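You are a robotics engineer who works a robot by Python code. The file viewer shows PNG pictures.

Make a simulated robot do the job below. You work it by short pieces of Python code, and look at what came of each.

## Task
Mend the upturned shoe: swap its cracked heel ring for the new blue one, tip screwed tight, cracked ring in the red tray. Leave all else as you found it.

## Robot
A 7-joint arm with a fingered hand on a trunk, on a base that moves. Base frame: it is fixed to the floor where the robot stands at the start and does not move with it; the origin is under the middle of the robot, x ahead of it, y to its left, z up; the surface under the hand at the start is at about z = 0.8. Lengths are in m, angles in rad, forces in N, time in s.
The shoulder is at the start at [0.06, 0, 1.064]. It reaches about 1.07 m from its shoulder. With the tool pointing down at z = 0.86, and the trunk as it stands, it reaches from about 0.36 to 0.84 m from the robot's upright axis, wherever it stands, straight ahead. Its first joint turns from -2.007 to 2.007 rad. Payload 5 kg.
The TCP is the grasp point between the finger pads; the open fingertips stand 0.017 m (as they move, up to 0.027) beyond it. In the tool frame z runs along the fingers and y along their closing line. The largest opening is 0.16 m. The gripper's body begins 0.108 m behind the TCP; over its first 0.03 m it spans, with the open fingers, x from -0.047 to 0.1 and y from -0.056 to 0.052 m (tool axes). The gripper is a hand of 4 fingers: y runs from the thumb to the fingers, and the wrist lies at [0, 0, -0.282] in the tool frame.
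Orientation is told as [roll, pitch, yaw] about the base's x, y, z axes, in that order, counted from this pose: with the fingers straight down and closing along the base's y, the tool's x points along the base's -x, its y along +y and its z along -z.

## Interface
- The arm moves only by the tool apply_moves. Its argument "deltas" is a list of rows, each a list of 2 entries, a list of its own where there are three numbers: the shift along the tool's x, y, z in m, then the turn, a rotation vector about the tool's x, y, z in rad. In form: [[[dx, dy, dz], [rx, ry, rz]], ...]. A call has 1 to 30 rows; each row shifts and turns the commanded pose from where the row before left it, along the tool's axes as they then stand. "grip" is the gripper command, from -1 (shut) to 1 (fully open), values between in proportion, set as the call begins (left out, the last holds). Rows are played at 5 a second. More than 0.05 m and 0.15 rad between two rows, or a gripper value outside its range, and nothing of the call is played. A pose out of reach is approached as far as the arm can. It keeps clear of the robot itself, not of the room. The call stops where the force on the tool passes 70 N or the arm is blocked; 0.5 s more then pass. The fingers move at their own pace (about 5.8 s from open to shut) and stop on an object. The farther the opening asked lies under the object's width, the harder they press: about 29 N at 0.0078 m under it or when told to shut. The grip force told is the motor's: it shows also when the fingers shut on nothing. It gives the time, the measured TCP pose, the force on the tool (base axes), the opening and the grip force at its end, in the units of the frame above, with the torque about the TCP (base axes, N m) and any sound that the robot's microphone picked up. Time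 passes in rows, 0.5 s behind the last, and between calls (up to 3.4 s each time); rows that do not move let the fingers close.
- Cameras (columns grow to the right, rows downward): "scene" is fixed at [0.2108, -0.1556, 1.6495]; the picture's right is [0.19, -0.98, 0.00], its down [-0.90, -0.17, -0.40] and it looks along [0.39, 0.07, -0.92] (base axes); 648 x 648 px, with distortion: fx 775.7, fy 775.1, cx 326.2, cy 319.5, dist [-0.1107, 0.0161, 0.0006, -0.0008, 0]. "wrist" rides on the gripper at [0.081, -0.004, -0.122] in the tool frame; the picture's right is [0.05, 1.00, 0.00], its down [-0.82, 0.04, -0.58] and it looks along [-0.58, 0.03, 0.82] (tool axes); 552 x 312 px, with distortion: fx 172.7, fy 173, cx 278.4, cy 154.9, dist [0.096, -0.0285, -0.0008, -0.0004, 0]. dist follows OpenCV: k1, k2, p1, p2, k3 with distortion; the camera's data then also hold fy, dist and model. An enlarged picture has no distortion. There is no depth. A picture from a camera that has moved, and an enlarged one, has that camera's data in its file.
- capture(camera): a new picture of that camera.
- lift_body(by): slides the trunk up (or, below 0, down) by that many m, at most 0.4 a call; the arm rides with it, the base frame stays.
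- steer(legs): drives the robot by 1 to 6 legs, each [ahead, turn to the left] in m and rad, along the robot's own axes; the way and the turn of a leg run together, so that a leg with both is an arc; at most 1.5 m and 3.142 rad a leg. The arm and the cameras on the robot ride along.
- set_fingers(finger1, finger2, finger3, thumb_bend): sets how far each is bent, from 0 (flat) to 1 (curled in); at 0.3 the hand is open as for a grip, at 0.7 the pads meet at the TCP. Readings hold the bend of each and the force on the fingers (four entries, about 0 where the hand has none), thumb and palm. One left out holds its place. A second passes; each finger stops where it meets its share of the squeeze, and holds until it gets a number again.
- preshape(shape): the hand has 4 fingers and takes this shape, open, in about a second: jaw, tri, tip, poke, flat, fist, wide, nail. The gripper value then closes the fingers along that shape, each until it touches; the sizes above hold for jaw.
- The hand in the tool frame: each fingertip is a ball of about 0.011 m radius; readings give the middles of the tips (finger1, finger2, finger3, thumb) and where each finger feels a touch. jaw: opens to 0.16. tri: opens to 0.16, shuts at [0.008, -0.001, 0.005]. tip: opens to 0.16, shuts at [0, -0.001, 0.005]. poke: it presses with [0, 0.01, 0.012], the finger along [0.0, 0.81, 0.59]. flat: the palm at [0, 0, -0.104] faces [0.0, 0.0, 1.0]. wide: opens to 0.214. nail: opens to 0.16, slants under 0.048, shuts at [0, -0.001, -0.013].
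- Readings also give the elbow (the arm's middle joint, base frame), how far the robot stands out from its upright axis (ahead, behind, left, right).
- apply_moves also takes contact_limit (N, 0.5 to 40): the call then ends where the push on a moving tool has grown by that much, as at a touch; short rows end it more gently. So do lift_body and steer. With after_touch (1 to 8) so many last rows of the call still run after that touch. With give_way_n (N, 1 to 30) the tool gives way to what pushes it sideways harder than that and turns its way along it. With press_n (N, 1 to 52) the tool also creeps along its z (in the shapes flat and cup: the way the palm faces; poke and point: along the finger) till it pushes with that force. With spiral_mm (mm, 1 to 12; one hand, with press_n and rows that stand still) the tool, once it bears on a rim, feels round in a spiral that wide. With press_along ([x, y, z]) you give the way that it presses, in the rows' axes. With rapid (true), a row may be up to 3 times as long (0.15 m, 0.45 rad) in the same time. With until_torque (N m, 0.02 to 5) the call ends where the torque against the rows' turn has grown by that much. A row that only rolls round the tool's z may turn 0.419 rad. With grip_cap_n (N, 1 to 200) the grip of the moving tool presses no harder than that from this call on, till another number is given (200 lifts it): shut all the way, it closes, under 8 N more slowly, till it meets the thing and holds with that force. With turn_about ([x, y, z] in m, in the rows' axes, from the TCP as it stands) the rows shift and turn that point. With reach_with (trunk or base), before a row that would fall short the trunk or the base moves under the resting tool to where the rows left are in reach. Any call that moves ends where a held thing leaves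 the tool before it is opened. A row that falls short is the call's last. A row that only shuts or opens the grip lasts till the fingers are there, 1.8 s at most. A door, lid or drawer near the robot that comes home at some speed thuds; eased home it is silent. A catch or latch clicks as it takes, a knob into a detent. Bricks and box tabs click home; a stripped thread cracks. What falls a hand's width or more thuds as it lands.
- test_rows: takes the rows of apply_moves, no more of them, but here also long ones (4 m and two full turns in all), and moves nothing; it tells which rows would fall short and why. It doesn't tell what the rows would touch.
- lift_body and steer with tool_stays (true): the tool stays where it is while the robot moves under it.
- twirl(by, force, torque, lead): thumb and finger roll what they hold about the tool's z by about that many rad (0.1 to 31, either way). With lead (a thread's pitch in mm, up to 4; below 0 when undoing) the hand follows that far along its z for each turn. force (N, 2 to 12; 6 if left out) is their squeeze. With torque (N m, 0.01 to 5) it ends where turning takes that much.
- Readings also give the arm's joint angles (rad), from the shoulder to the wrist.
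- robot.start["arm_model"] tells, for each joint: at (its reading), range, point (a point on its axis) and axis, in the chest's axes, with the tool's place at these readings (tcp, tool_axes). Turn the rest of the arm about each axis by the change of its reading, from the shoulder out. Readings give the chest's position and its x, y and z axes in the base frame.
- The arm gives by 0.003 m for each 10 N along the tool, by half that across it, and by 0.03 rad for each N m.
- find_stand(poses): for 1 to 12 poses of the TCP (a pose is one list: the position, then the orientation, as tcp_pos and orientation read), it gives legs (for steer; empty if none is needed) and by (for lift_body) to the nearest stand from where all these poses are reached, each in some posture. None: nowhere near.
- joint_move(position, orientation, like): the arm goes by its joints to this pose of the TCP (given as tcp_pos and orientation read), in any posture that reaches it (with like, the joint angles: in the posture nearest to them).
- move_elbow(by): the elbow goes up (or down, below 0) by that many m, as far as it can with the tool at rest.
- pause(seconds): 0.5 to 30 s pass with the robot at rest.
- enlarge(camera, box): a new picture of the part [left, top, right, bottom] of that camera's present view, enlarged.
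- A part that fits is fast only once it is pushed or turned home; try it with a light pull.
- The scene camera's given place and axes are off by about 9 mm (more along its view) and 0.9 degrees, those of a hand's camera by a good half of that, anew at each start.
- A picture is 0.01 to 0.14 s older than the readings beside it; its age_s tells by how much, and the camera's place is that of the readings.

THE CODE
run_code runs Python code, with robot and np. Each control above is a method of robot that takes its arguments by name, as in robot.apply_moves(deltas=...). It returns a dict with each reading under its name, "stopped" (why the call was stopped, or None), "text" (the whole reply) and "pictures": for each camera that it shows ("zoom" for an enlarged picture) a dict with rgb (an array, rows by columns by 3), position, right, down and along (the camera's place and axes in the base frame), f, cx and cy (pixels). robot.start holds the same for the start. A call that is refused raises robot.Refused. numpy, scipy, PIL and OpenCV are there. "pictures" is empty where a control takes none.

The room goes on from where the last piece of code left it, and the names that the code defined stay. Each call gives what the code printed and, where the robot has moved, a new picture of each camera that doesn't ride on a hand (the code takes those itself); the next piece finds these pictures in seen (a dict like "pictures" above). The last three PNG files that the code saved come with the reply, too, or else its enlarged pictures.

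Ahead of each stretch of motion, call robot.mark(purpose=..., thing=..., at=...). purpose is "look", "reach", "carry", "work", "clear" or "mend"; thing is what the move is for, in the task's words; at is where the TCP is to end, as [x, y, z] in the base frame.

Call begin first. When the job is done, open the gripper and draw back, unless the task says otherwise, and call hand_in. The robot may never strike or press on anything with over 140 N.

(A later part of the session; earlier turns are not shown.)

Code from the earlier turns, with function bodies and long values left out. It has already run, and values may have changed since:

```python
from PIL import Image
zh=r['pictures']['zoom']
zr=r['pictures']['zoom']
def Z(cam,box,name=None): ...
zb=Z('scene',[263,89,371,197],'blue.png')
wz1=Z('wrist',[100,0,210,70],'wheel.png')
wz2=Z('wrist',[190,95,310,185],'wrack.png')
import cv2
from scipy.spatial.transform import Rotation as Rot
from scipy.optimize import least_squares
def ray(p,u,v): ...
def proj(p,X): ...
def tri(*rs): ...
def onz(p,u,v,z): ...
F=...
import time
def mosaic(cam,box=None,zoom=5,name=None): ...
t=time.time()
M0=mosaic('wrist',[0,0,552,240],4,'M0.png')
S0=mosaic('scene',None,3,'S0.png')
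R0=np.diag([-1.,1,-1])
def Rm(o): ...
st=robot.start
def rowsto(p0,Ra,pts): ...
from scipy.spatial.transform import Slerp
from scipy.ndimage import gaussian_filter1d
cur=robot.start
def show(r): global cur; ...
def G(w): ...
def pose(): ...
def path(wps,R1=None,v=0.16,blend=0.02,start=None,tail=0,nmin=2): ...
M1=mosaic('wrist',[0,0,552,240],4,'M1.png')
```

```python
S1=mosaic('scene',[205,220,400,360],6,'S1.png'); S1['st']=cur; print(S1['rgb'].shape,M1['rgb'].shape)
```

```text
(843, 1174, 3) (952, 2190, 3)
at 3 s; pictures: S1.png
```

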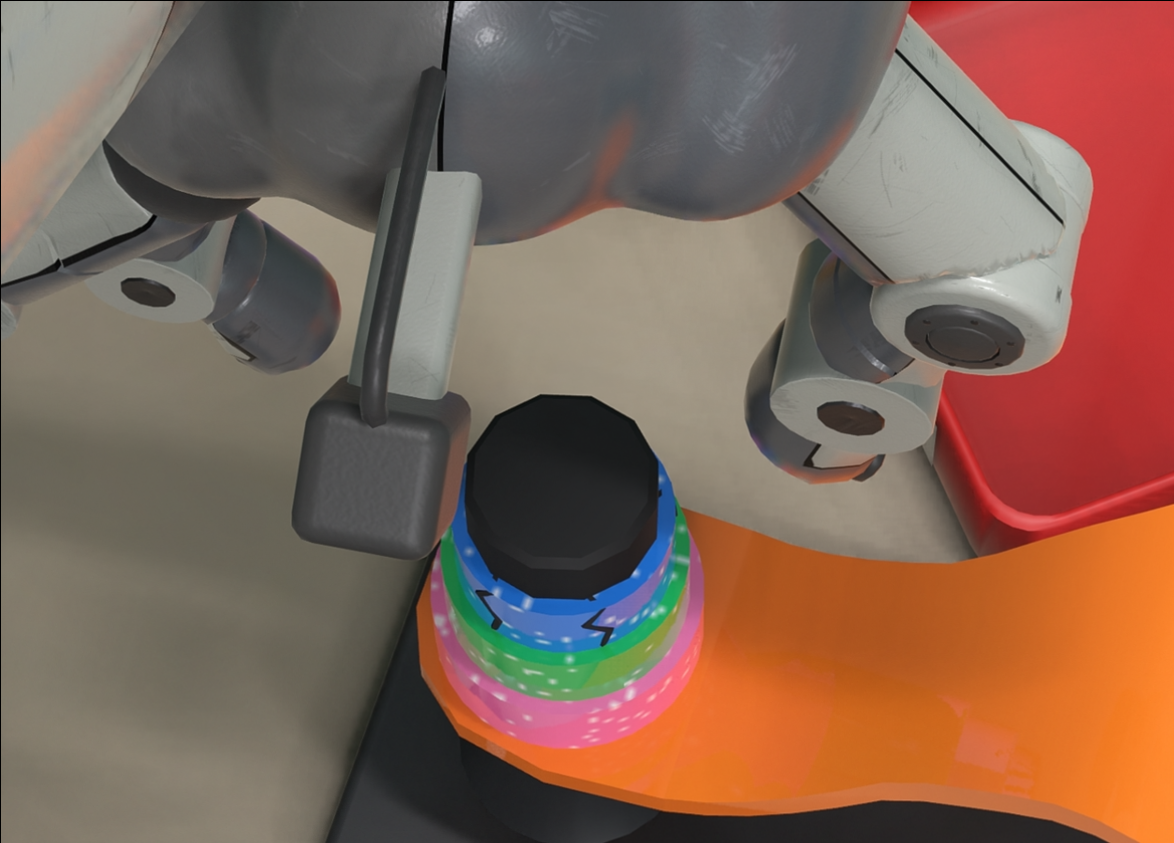

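```python
def crop(p,box,s=4,name='c.png',pts=None,grid=20,gamma=1.0):
    x0,y0,x1,y1=box
    im=cv2.resize(p['rgb'][y0:y1,x0:x1],None,fx=s,fy=s,interpolation=cv2.INTER_CUBIC)
    im=(255*(im/255.)**gamma).astype(np.uint8).copy()
    T=lambda u,v:(int(round((u-x0+.5)*s-.5)),int(round((v-y0+.5)*s-.5)))
    for x in range(-(-x0//grid)*grid,x1,grid):
        cv2.line(im,(T(x,0)[0],0),(T(x,0)[0],8),(255,255,0),1); cv2.putText(im,str(x),(T(x,0)[0]-14,20),0,0.36,(255,255,0),1)
    for y in range(-(-y0//grid)*grid,y1,grid):
        cv2.line(im,(0,T(0,y)[1]),(8,T(0,y)[1]),(255,255,0),1); cv2.putText(im,str(y),(10,T(0,y)[1]+4),0,0.36,(255,255,0),1)
    if pts is not None:
        for u,v in pts: cv2.circle(im,T(u,v),1,(255,0,0),-1)
    if name: Image.fromarray(im).save(name)
    return im
k=2023/1930
s0=lambda u,v:(S0,(u+.5)*k-.5,(v+.5)*k-.5)
for p in (S0,S1,zh,zb,zr): p['cam']='s'
for p in (M0,M1): p['cam']='w'
OBS={'blue':[(zb,327.5,303.5),(M0,904.5,673.5),(M1,1137.5,833.5)],
'yel':[(zr,146,283),(M0,1124,542.5)],'pur':[(zr,471.5,370),(M0,878,509.5),(M1,1162,703)],'mid':[(zr,307,325),(M0,1003,527),(M1,1283.5,717.5)],
'tFL':[s0(633,230.5),(M0,1158,770),(M1,1359,908)],'tNL':[s0(204,1153),(M1,1845,111)],
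'sNL':[(zh,148,607),(M0,795,41),(M1,1178.5,293)],'sNR':[s0(1358,1248.5),(M1,569,187)],
'lRT':[s0(868.5,545.5),(M0,895,589),(M1,1183,785)],'lRB':[s0(870,572),(M0,904,569),(M1,1180,756)],
'ytri':[s0(1686,925),(M0,160,360),(M1,459,567)],'bp':[s0(1833,767),(M0,166,515),(M1,428,697)],
'g1':[s0(1238,904),(M0,175,212),(M1,675,554)],'g2':[s0(1207,1046),(M1,619,355)],
'tip':[(zh,319,204),(M0,562,144),(M1,1098,505)],
'c1':[(S1,604,643),(M1,1067,414)],'c2':[(S1,496,626),(M1,1131,416),(M0,637,84)],
'a0':[s0(701,512),(M0,682,583.5)],'b0':[s0(628,434),(M0,665,706)],'d0':[s0(147,493),(M0,1613,492)],'e0':[s0(149,427),(M0,1689,607)],
'a1':[(S1,850,419),(M1,848,592)],'b1':[(S1,962,344),(M1,652,708)],'d1':[(S1,147,293),(M1,1403,612)]}
def tipw(st,i): return np.array(st['tcp_pos'])+Rm(st['orientation'])@np.array(st['fingertips'][i])
KN=[(S1,277,311,tipw(M1['st'],1)),(M1,1295,600,tipw(M1['st'],1))]
SAMEZ=[('yel','pur'),('pur','mid'),('tFL','tNL'),('sNL','sNR'),('ytri','bp'),('g1','g2')]
ZK={}
def fix(p,c=None):
    c=CAL if c is None else c
    c=c[:6] if p['cam']=='s' else c[6:12]
    A=np.stack([p['right'],p['down'],p['along']],1); B=A@Rot.from_rotvec(c[3:]).as_matrix()
    q=dict(p); q.update(position=p['position']+A@c[:3],right=B[:,0],down=B[:,1],along=B[:,2]); return q
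def BA(verbose=True):
    global CAL,PT
    names=list(OBS)
    x0=np.r_[np.zeros(12),np.concatenate([tri(*[ray(*o) for o in OBS[n]])[0] for n in names])]
    def res(x,det=False):
        P=dict(zip(names,x[12:].reshape(-1,3))); r=[x[:3]/[.006,.006,.012],x[3:6]/.011,x[6:9]/[.003,.003,.006],x[9:12]/.006]; C={}; D={}
        def fx(p):
            if id(p) not in C: C[id(p)]=fix(p,x)
            return C[id(p)]
        for n in names:
            D[n]=[(proj(fx(p),P[n])[0]-(u,v))/p['f']/(0.0005 if p['cam']=='s' else 0.0018) for p,u,v in OBS[n]]; r+=D[n]
        D['kn']=[(proj(fx(p),X)[0]-(u,v))/p['f']*np.linalg.norm(X-p['position'])/0.0006 for p,u,v,X in KN]; r+=D['kn']
        r.append([(P[a][2]-P[b][2])/0.0005 for a,b in SAMEZ]+[(P[a][2]-z)/0.0005 for a,z in ZK.items()])
        return (P,D) if det else np.concatenate(r)
    s=least_squares(res,x0,loss='soft_l1',x_scale=0.01); CAL=s.x[:12]; PT,D=res(s.x,True)
    sd=np.sqrt(np.diag(np.linalg.inv(s.jac.T@s.jac)))
    print('cal',CAL,'\nsd ',sd[:12],s.cost)
    if verbose:
        for i,n in enumerate(names): print(n,PT[n],sd[12+3*i:15+3*i],np.round(np.concatenate(D[n]),1))
        print(np.round(D['kn'],1))
BA()
a=crop(M1,(840,340,1400,700),2,'c.png',pts=proj(fix(M1),[tipw(M1['st'],1),tipw(M1['st'],3),PT['tip']]),grid=40,gamma=.6)
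```

```text
cal [-0.0033 -0.0012  0.0309  0.0021  0.0079 -0.0076  0.0018 -0.0021 -0.0067
  0.0126  0.0017 -0.0002] 
sd  [0.0028 0.0028 0.0047 0.0037 0.0036 0.0016 0.0011 0.0008 0.0045 0.0035
 0.003  0.0012] 15.675992450390751
blue [ 0.8141 -0.0315  0.81  ] [0.0028 0.0016 0.0043] [ 0.2 -0.1 -0.2 -0.   0.5 -0.2]
yel [0.7064 0.101  0.8225] [0.0025 0.0015 0.0041] [-0.3  0.2 -0.4  0.4]
pur [ 0.6936 -0.0284  0.8226] [0.0024 0.0014 0.0041] [ 0.1 -0.2 -0.1  0.1  0.2 -0.4]
mid [0.7005 0.0364 0.8226] [0.0024 0.0014 0.0041] [ 0.3  0.1 -0.1  0.3  0.6 -0.3]
tFL [0.9111 0.1394 0.7932] [0.0034 0.0019 0.0042] [-0.4 -0.2 -1.1  0.1  0.1 -0.5]
tNL [0.435  0.1879 0.7932] [0.0024 0.0016 0.0041] [0.1 0.3 0.1 0.2]
sNL [ 0.5034 -0.0391  0.8054] [0.0023 0.0013 0.0042] [ 0.2  0.2  0.2 -0.6  0.   1.1]
sNR [ 0.4805 -0.2573  0.8054] [0.0024 0.0013 0.0042] [-0.5  1.1 -0.4  1.2]
lRT [ 0.7246 -0.0165  0.8496] [0.0025 0.0014 0.0042] [ 0.  -0.6 -0.1 -0.5  0.1 -0.3]
lRB [ 0.7244 -0.0166  0.8299] [0.0025 0.0014 0.0042] [-0.  -0.1  0.1 -0.3 -0.1  0.1]
ytri [ 0.6414 -0.3711  0.8045] [0.0026 0.0015 0.0044] [-0.2  0.3  0.   0.2 -0.3  0.4]
bp [ 0.7266 -0.427   0.8046] [0.0027 0.0017 0.0044] [ 0.3 -0.  -0.  -0.7  0.5  0.4]
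g1 [ 0.5603 -0.1862  0.9191] [0.0024 0.0012 0.0042] [ 0.8 -0.3  0.3 -1.5  0.2  0.4]
g2 [ 0.5055 -0.1832  0.919 ] [0.0023 0.0012 0.0042] [-0.3  0.1 -0.2  0.2]
tip [ 0.538  -0.0667  0.9211] [0.0023 0.0012 0.0041] [-0.8  1.8 -0.1  0.3 -0.3  0.6]
c1 [ 0.5235 -0.0767  0.8904] [0.0027 0.0012 0.0057] [ 0.1 -0.2  0.1 -0.2]
c2 [ 0.5227 -0.058   0.8912] [0.0023 0.0012 0.0041] [-0.1 -0.3 -0.  -0.6 -0.1  0.3]
a0 [0.604  0.0049 1.0378] [0.0023 0.0011 0.0041] [ 0.1 -0.4  0.  -0.3]
b0 [0.6008 0.0225 1.0759] [0.0023 0.0011 0.0041] [0.  1.9 0.1 0.6]
d0 [0.5756 0.176  1.0383] [0.0024 0.002  0.0044] [0.3 0.8 0.2 0.4]
e0 [0.5748 0.1618 1.0773] [0.0023 0.0018 0.0041] [ 0.  -0.2 -0.  -0.1]
a1 [ 0.5319 -0.1148  0.9777] [0.0024 0.0011 0.0043] [-0.1 -1.  -0.1 -0.5]
b1 [ 0.5285 -0.1306  1.0159] [0.0024 0.0012 0.0041] [-0.1 -0.7 -0.1 -0.3]
d1 [ 0.5334 -0.0033  0.9739] [0.0023 0.0013 0.0041] [ 0.4 -0.6  0.2 -0.4]
[[-0.2  0. ]
 [-0.  -0.1]]
at 3 s; pictures: c.png
```

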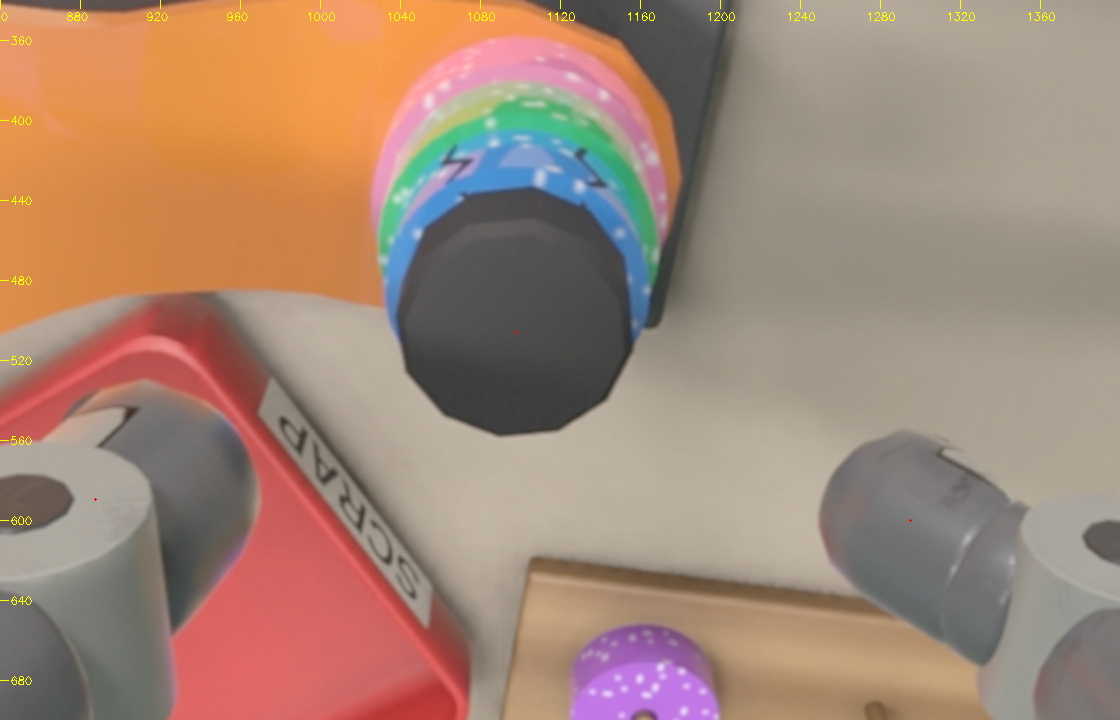

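```python
a=[crop(M1,(860,510,1000,650),4,None,gamma=.7),crop(M1,(1230,530,1370,670),4,None,gamma=.7)]
b=[crop(M0,(670,500,810,640),4,None,gamma=.7),crop(M0,(1420,540,1560,680),4,None,gamma=.7)]
Image.fromarray(np.vstack([np.hstack(a),np.hstack(b)])).save('c.png')
```

```text
at 3 s; pictures: c.png
```

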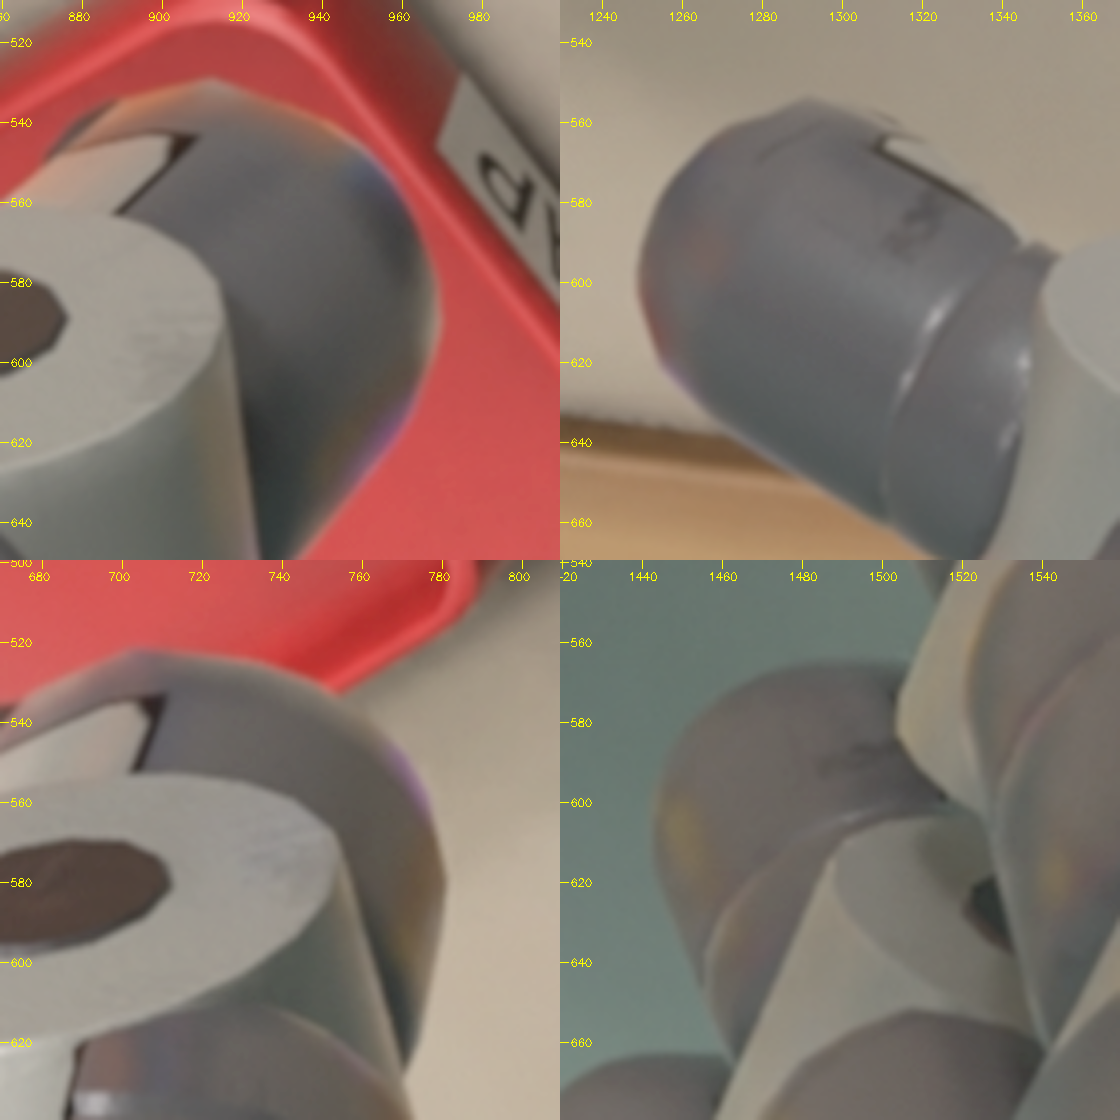

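```python
KN=[]
TG=[]
def addT(p,st,i,pts):
    for u,v in pts: TG.append((p,u,v,tipw(st,i),1 if i==3 else 0))
addT(M1,M1['st'],3,[(912,529),(945,543),(962,562),(969.5,588),(963,612)])
addT(M1,M1['st'],1,[(1291,554),(1268,564),(1254,580),(1249,598),(1254,620),(1266,633)])
addT(M0,M0['st'],3,[(708,522),(735,525),(760,539),(776,558),(781,580)])
addT(M0,M0['st'],1,[(1490,564.5),(1468,569),(1450,584),(1442.5,610)])
addT(M0,M0['st'],0,[(1487,490),(1545,443)])
addT(M0,M0['st'],2,[(1408,702),(1448,663)])
addT(S1,M1['st'],1,[(340,310),(322,355),(275,374),(330,277)])
addT(S1,M1['st'],3,[(745,405),(760,447),(815,483)])
def BA(verbose=True):
    global CAL,PT
    names=list(OBS)
    x0=np.r_[np.zeros(12),.011,.013,np.concatenate([tri(*[ray(*o) for o in OBS[n]])[0] for n in names])]
    def res(x,det=False):
        P=dict(zip(names,x[14:].reshape(-1,3))); r=[x[:3]/[.006,.006,.02],x[3:6]/.011,x[6:9]/[.004,.004,.012],x[9:12]/.007,(x[12:14]-[.011,.013])/.0004]; C={}; D={}
        def fx(p):
            if id(p) not in C: C[id(p)]=fix(p,x)
            return C[id(p)]
        for n in names:
            D[n]=[(proj(fx(p),P[n])[0]-(u,v))/p['f']/(0.0005 if p['cam']=='s' else 0.0018) for p,u,v in OBS[n]]; r+=D[n]
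        t=[]
        for p,u,v,X,j in TG:
            o,d=ray(fx(p),u,v); t.append((np.linalg.norm(np.cross(X-o,d))-x[12+j])/0.0005)
        D['kn']=t; r.append(t)
        r.append([(P[a][2]-P[b][2])/0.0005 for a,b in SAMEZ]+[(P[a][2]-z)/0.0005 for a,z in ZK.items()])
        return (P,D) if det else np.concatenate(r)
    s=least_squares(res,x0,loss='soft_l1',x_scale=0.01); CAL=s.x[:12]; PT,D=res(s.x,True)
    sd=np.sqrt(np.diag(np.linalg.inv(s.jac.T@s.jac)))
    print('cal',s.x[:14],'\nsd ',sd[:12],s.cost)
    if verbose:
        for i,n in enumerate(names): print(n,PT[n],sd[14+3*i:17+3*i],np.round(np.concatenate(D[n]),1))
        print(np.round(D['kn'],1))
BA()
def circ(c,r,z,n=72):
    t=np.linspace(0,2*np.pi,n,endpoint=False); return np.stack([c[0]+r*np.cos(t),c[1]+r*np.sin(t),z+0*t],1)
c=PT['tip']; zt=c[2]
mod=np.vstack([circ(c,.0155,zt),circ(c,.0165,zt-.002),circ(c,.0165,zt-.014),circ(c,.0195,zt-.014),circ(c,.0195,zt-.032)])
a=crop(M1,(1000,340,1220,580),3,None,pts=proj(fix(M1),mod),gamma=.6)
b=crop(M0,(480,30,700,270),3,None,pts=proj(fix(M0),mod),gamma=.6)
d=crop(zh,(160,90,490,450),2,None,pts=proj(fix(zh),mod),gamma=.6,grid=40)
Image.fromarray(np.hstack([a,b,d])).save('c.png')
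```

```text
cal [-0.0046  0.0001  0.026   0.0023  0.0121 -0.0069 -0.0003 -0.002  -0.0117
  0.0121 -0.0012 -0.0003  0.0111  0.0141] 
sd  [0.0027 0.0028 0.0016 0.0037 0.0034 0.0015 0.0006 0.0006 0.0008 0.0035
 0.003  0.0012] 27.181555596767417
blue [ 0.8116 -0.0351  0.8145] [0.0017 0.0009 0.0019] [ 0.2 -0.1 -0.1 -0.1  0.5 -0.1]
yel [0.7038 0.0975 0.8269] [0.0012 0.0009 0.0014] [-0.4  0.2 -0.5  0.4]
pur [ 0.691  -0.0318  0.8269] [0.001  0.0007 0.0013] [ 0.2 -0.1  0.   0.1  0.2 -0.4]
mid [0.6979 0.033  0.8269] [0.0011 0.0008 0.0014] [ 0.3  0.1 -0.1  0.3  0.7 -0.2]
tFL [0.9092 0.1356 0.7969] [0.0026 0.0013 0.0015] [-0.5 -0.3 -1.2 -0.  -0.1 -0.5]
tNL [0.4329 0.1848 0.7969] [0.0011 0.001  0.0015] [0.2 0.4 0.2 0.4]
sNL [ 0.5008 -0.0422  0.8102] [0.0008 0.0005 0.0013] [ 0.3  0.2  0.1 -0.6  0.3  0.9]
sNR [ 0.4776 -0.2601  0.8102] [0.0008 0.0008 0.0013] [-0.3  1.1 -0.2  1. ]
lRT [ 0.7219 -0.0199  0.8541] [0.0012 0.0007 0.0015] [ 0.1 -0.5 -0.1 -0.6  0.1 -0.2]
lRB [ 0.7218 -0.02    0.8344] [0.0013 0.0007 0.0016] [ 0.  -0.1  0.1 -0.3 -0.1  0.2]
ytri [ 0.6381 -0.3742  0.81  ] [0.0012 0.001  0.0017] [-0.4  0.3  0.2  0.2 -0.7  0.4]
bp [ 0.7233 -0.4304  0.8101] [0.0015 0.0012 0.0017] [ 0.3  0.   0.2 -0.7  0.2  0.5]
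g1 [ 0.5572 -0.1888  0.9242] [0.0007 0.0006 0.0011] [ 0.8 -0.3  0.4 -1.8  0.1  0.4]
g2 [ 0.5025 -0.1856  0.924 ] [0.0005 0.0006 0.0011] [-0.3 -0.1 -0.3  0. ]
tip [ 0.5352 -0.0695  0.9258] [0.0005 0.0004 0.001 ] [-0.4  1.8 -0.1  0.3 -0.1  0.6]
c1 [ 0.5204 -0.0796  0.8961] [0.0014 0.0004 0.0037] [ 0.3 -0.3  0.2 -0.3]
c2 [ 0.52   -0.0608  0.8959] [0.0006 0.0004 0.001 ] [ 0.2 -0.3  0.3 -0.7 -0.1  0.3]
a0 [0.6011 0.0024 1.0425] [0.0006 0.0005 0.0009] [ 0.1 -0.6  0.  -0.4]
b0 [0.5978 0.0201 1.0805] [0.0006 0.0005 0.0009] [0.  1.8 0.1 0.6]
d0 [0.5732 0.1735 1.0421] [0.001  0.0017 0.0023] [0.2 0.8 0.2 0.4]
e0 [0.5725 0.1594 1.081 ] [0.001  0.0015 0.0017] [ 0.  -0.4 -0.  -0.2]
a1 [ 0.5287 -0.1171  0.9828] [0.0008 0.0005 0.0012] [-0.1 -0.8 -0.1 -0.4]
b1 [ 0.5254 -0.1329  1.0208] [0.0006 0.0006 0.0009] [-0.1 -0.4 -0.1 -0.2]
d1 [ 0.5314 -0.0055  0.9771] [0.0013 0.0009 0.0021] [ 0.6 -0.9  0.3 -0.6]
[-0.  -0.   0.4  0.7 -0.4 -0.1  0.6  1.4  1.7  1.4  0.2  0.1  0.7  0.6
  0.7 -0.1  0.1  0.1 -0.7 -2.  -2.1 -0.8 -3.5 -0.   1.1  1.2 -0.4 -0.
 -0.1 -0.3 -0.8]
at 3 s; pictures: c.png
```

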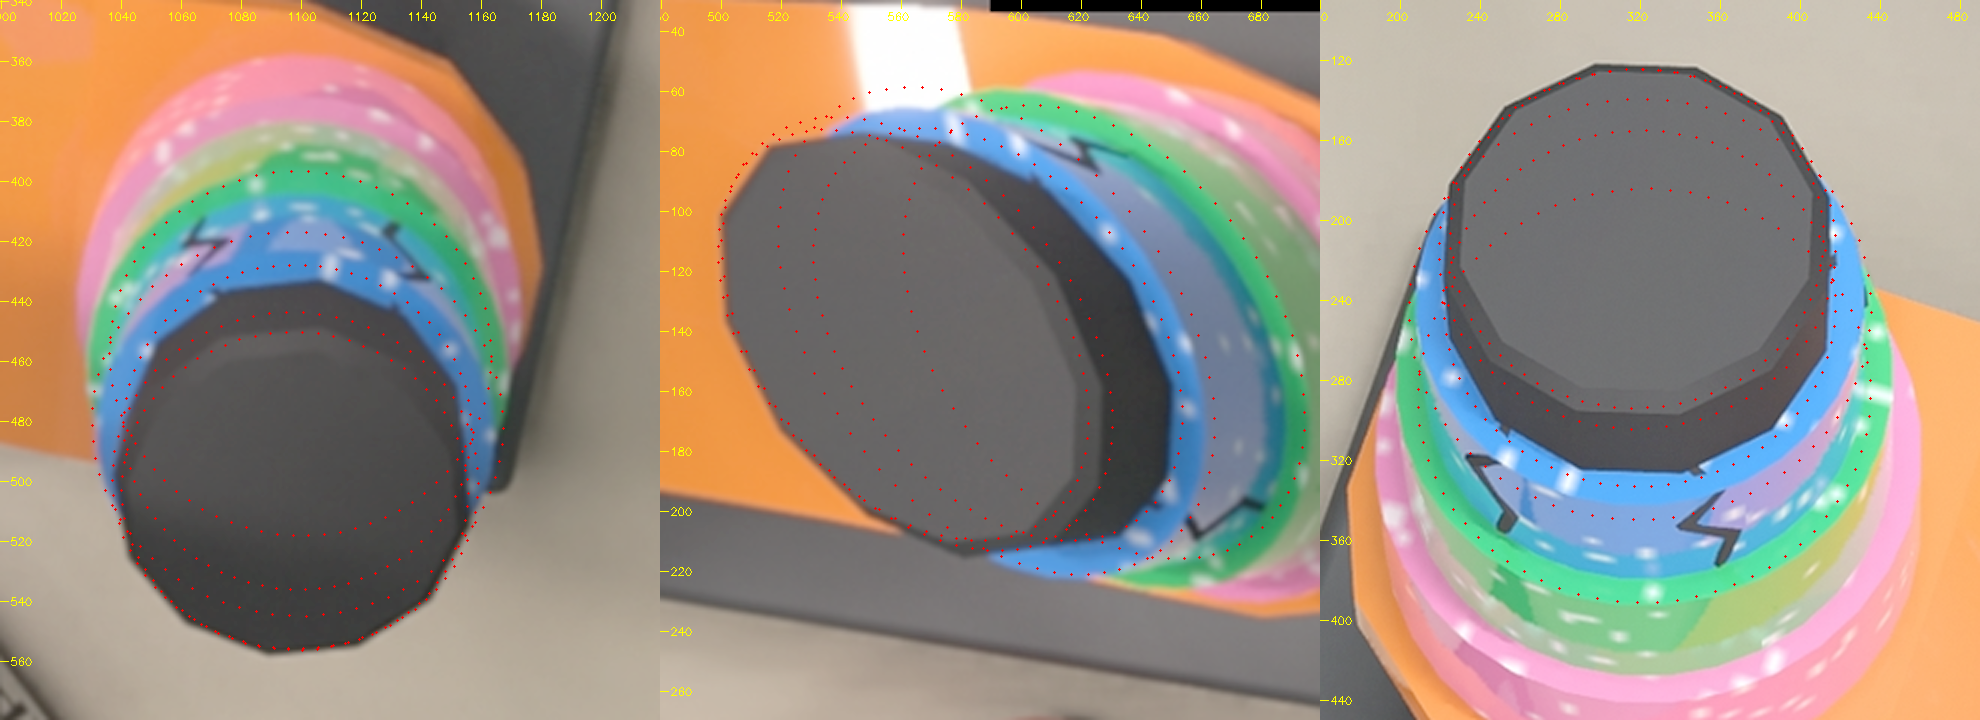

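```python
OBS['tip']=[(zh,318.5,205.3),(M0,561.5,145.7),(M1,1098.3,507)]
BA(False); print(PT['tip'],PT['blue'],PT['tFL'])
c=PT['tip']; zt=c[2]
mod=np.vstack([circ(c,.0145,zt),circ(c,.016,zt-.0015),circ(c,.016,zt-.012),circ(c,.0188,zt-.012),circ(c,.0188,zt-.028)])
a=crop(M1,(1000,340,1220,580),3,None,pts=proj(fix(M1),mod),gamma=.6)
b=crop(M0,(480,30,700,270),3,None,pts=proj(fix(M0),mod),gamma=.6)
d=crop(zh,(160,90,490,450),2,None,pts=proj(fix(zh),mod),gamma=.6,grid=40)
Image.fromarray(np.hstack([a,b,d])).save('c.png')
c=PT['blue']; mod=np.vstack([circ(c,.0188,c[2]),circ(c,.0035,c[2],20),circ(c,.0188,c[2]-.016)])
crop(zb,(220,210,440,440),3,'d.png',pts=proj(fix(zb),mod));
```

```text
cal [-0.0047 -0.      0.0262  0.0021  0.0122 -0.0066 -0.0003 -0.002  -0.0117
  0.0122 -0.0015 -0.0001  0.0111  0.0141] 
sd  [0.0027 0.0027 0.0015 0.0037 0.0034 0.0015 0.0006 0.0006 0.0008 0.0035
 0.003  0.0011] 25.856460692261933
[ 0.5354 -0.0694  0.9262] [ 0.8115 -0.0352  0.8145] [0.909  0.1355 0.797 ]
at 3 s; pictures: c.png, d.png
```

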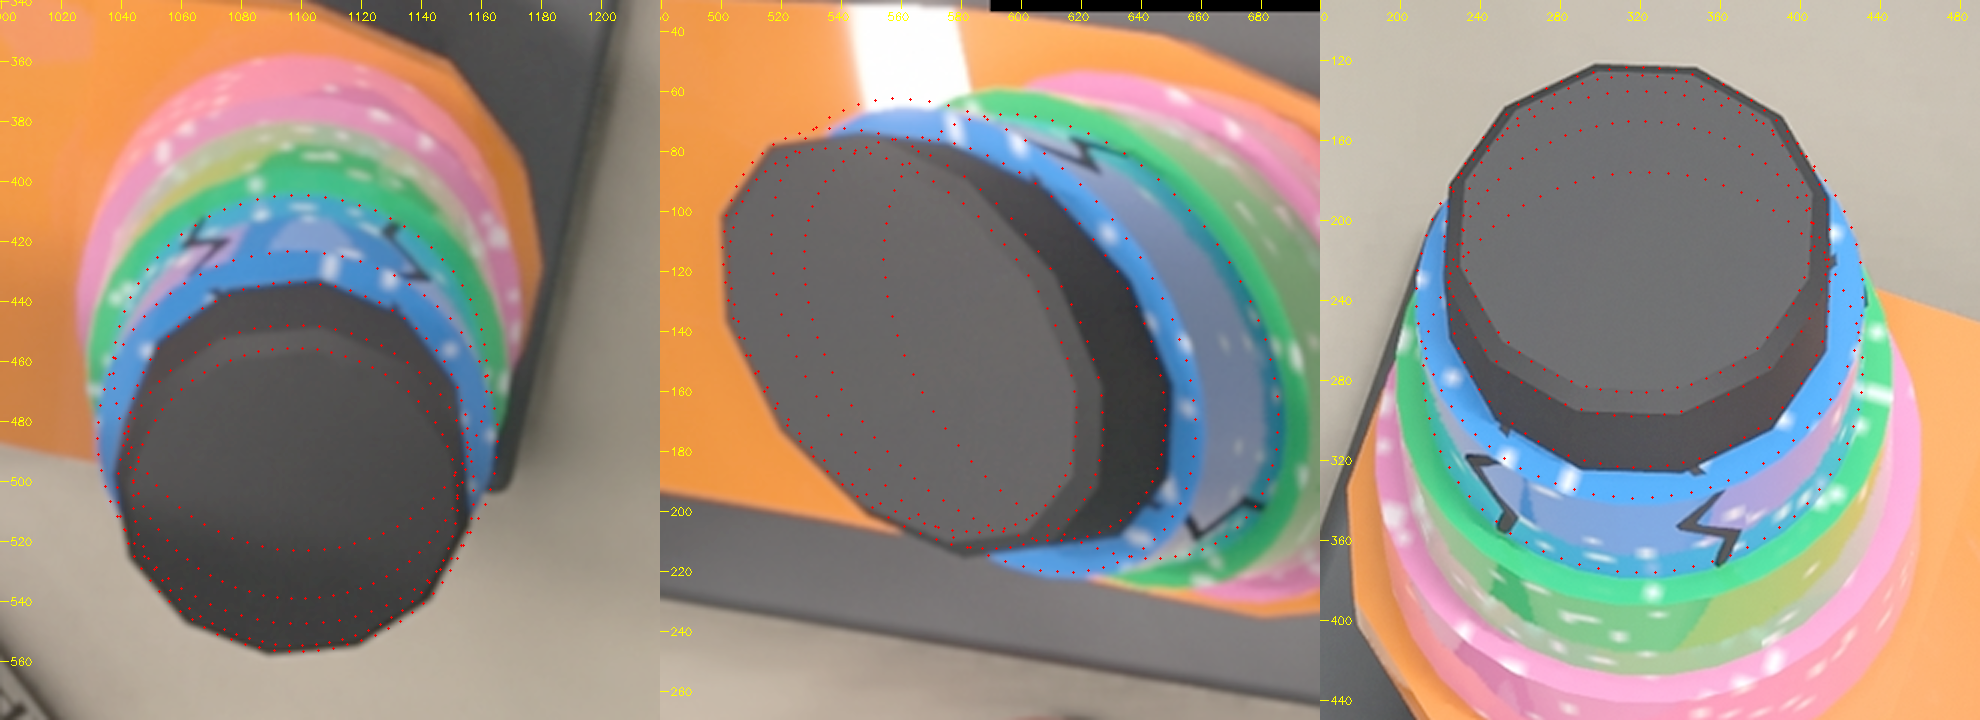

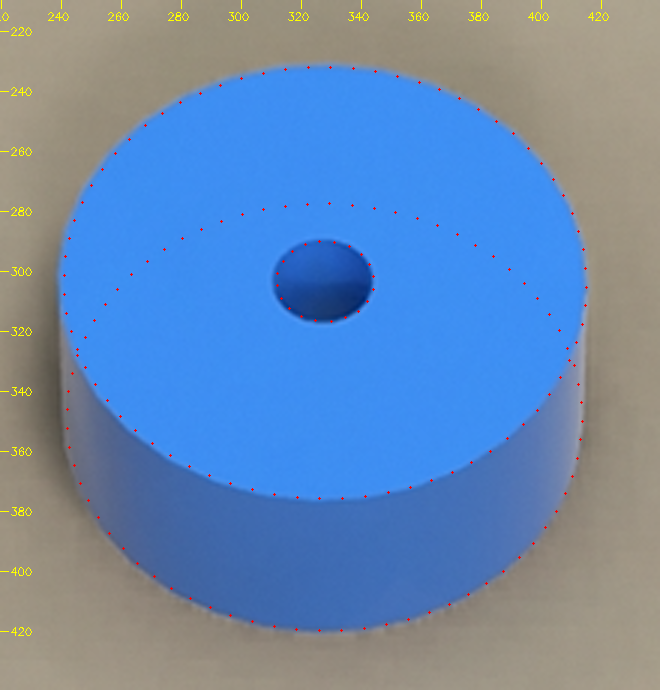

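```python
def brief(r):
    global cur
    cur=r
    skip=('elbow','trunk','robot x','stands','chest','shape')
    print(' | '.join(l for l in r['text'].split('\n') if not l.startswith(skip)))
def wz(name=None,box=(210,95,348,173)):
    z=robot.enlarge(camera='wrist',box=list(box))['pictures']['zoom']; z['cam']='w'; z['st']=cur
    return z
def sz(box=(245,250,353,358)):
    z=robot.enlarge(camera='scene',box=list(box))['pictures']['zoom']; z['cam']='s'; z['st']=cur
    return z
def wm(box=(195,85,361,215)):
    z=mosaic('wrist',list(box),6); z['cam']='w'; z['st']=cur
    return z
H=PT['tip'].copy()
robot.mark(purpose='reach',thing='heel tip',at=[0.5356,-0.0686,0.928])
brief(robot.apply_moves(deltas=path([(0.5356,-0.0686,0.945),(0.5356,-0.0686,0.928)],R0,v=0.06,blend=0.006),grip=G(0.048),contact_limit=6))
W2=wm(); S2=sz()
c=H; zt=c[2]
mod=np.vstack([circ(c,.0145,zt),circ(c,.016,zt-.0015),circ(c,.016,zt-.012),circ(c,.019,zt-.012),tipw(cur,1),tipw(cur,3)])
crop(W2,(200,100,800,600),2,'c.png',pts=proj(fix(W2),mod),gamma=.6,grid=40)
crop(S2,(0,0,648,648),1,'d.png',pts=proj(fix(S2),mod),gamma=.6,grid=40);
```

```text
time_s: 5.2 | tcp_pos: [0.5372, -0.0689, 0.9289] | orientation: [-0.002, 0.0, 0.0] | contact_force: [-0.1, 0.3, -0.3] | moment: [0.0, -0.06, -0.01] | gripper_width: 0.0481 | grasp_force: 0.1 | bend: [0.01, 0.58, 0.02, 0.58] | finger forces: [0.1, 0.1, 0.1, 0.0, 0.1, 0.1] | fingertips: [[0.0303, 0.1249, -0.0151], [-0.0005, 0.0336, 0.0061], [-0.0293, 0.1241, -0.015], [-0.0008, -0.0362, 0.0036]] | joint angles: [0.241, 0.293, 0.112, 1.948, -0.325, 1.056, -1.963] | joints allow a turn about the tool's z of: [6.283, -1.571]
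at 5 s; pictures: scene, c.png, d.png
```

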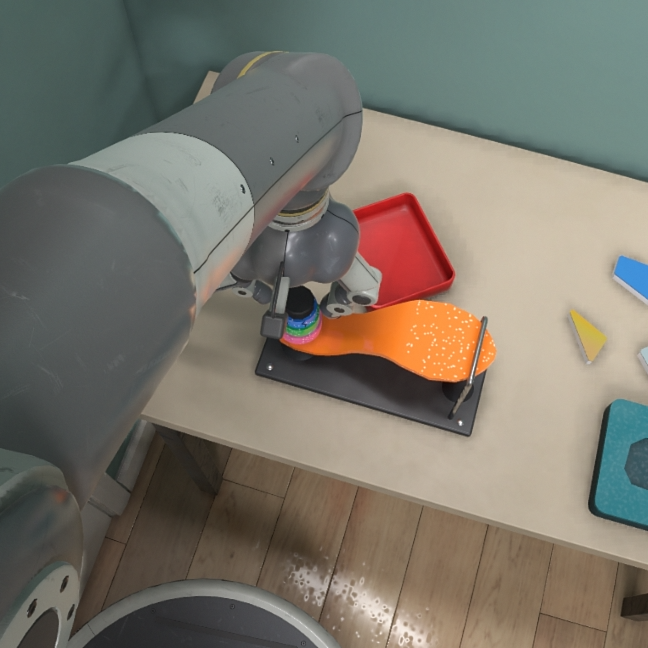

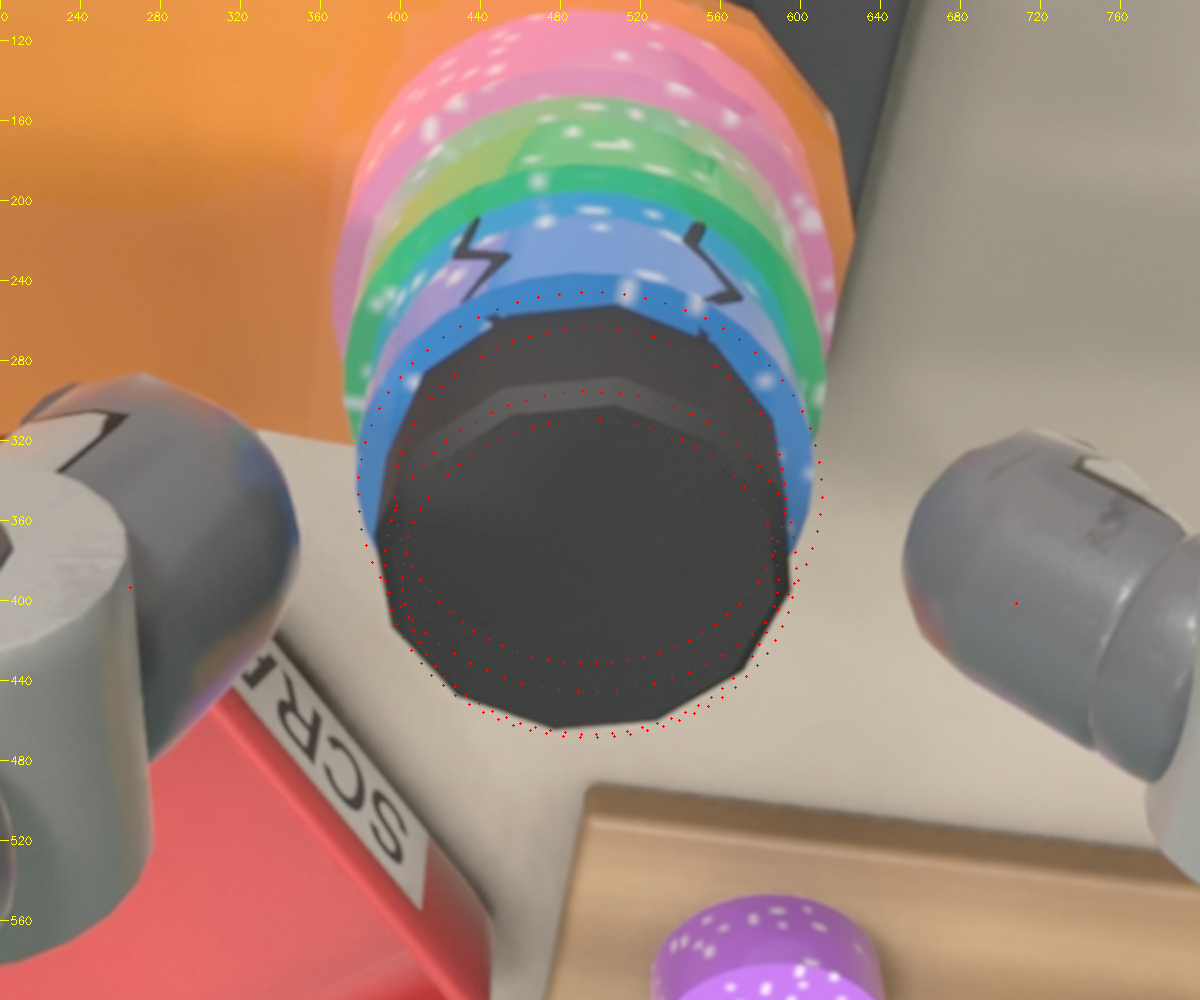

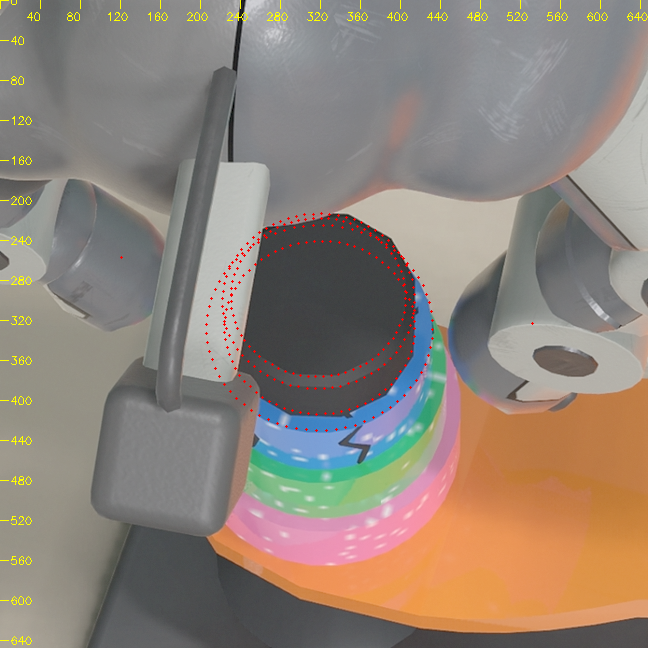

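```python
M2=mosaic('wrist',[0,0,552,240],4,'M2.png'); M2['st']=cur; M2['cam']='w'
r=robot.capture(camera='wrist'); print(r['text']); print(W2['position'],M2['position'],M1['position'],M0['position'],W2['along'],M1['along'],M0['along'])
for n in ['blue','pur','mid','tFL','tNL','sNL','sNR','lRT','lRB','ytri','bp','g1','g2','tip','c1','c2']: print(n,proj(fix(M2),PT[n])[0].round(1))
```

```text
taken
[ 0.4559 -0.0734  1.0516] [ 0.4559 -0.0734  1.0516] [ 0.463  -0.069   1.0872] [0.5349 0.0823 1.1477] [ 0.5754  0.0287 -0.8174] [ 0.5759  0.0287 -0.817 ] [ 0.5761  0.0313 -0.8168]
blue [1146.7  891.4]
pur [1174.6  764.1]
mid [1305.6  778.9]
tFL [1377.9  960.2]
tNL [1943.2  136.4]
sNL [1197.4  336.7]
sNR [518.3 222.9]
lRT [1197.3  853.6]
lRB [1193.1  819.7]
ytri [413.1 623.7]
bp [387.  755.8]
g1 [626.8 652.1]
g2 [549.5 438.1]
tip [1113.1  603.5]
c1 [1076.4  487.8]
c2 [1149.7  489.3]
at 5 s; pictures: none, as the robot has not moved
```

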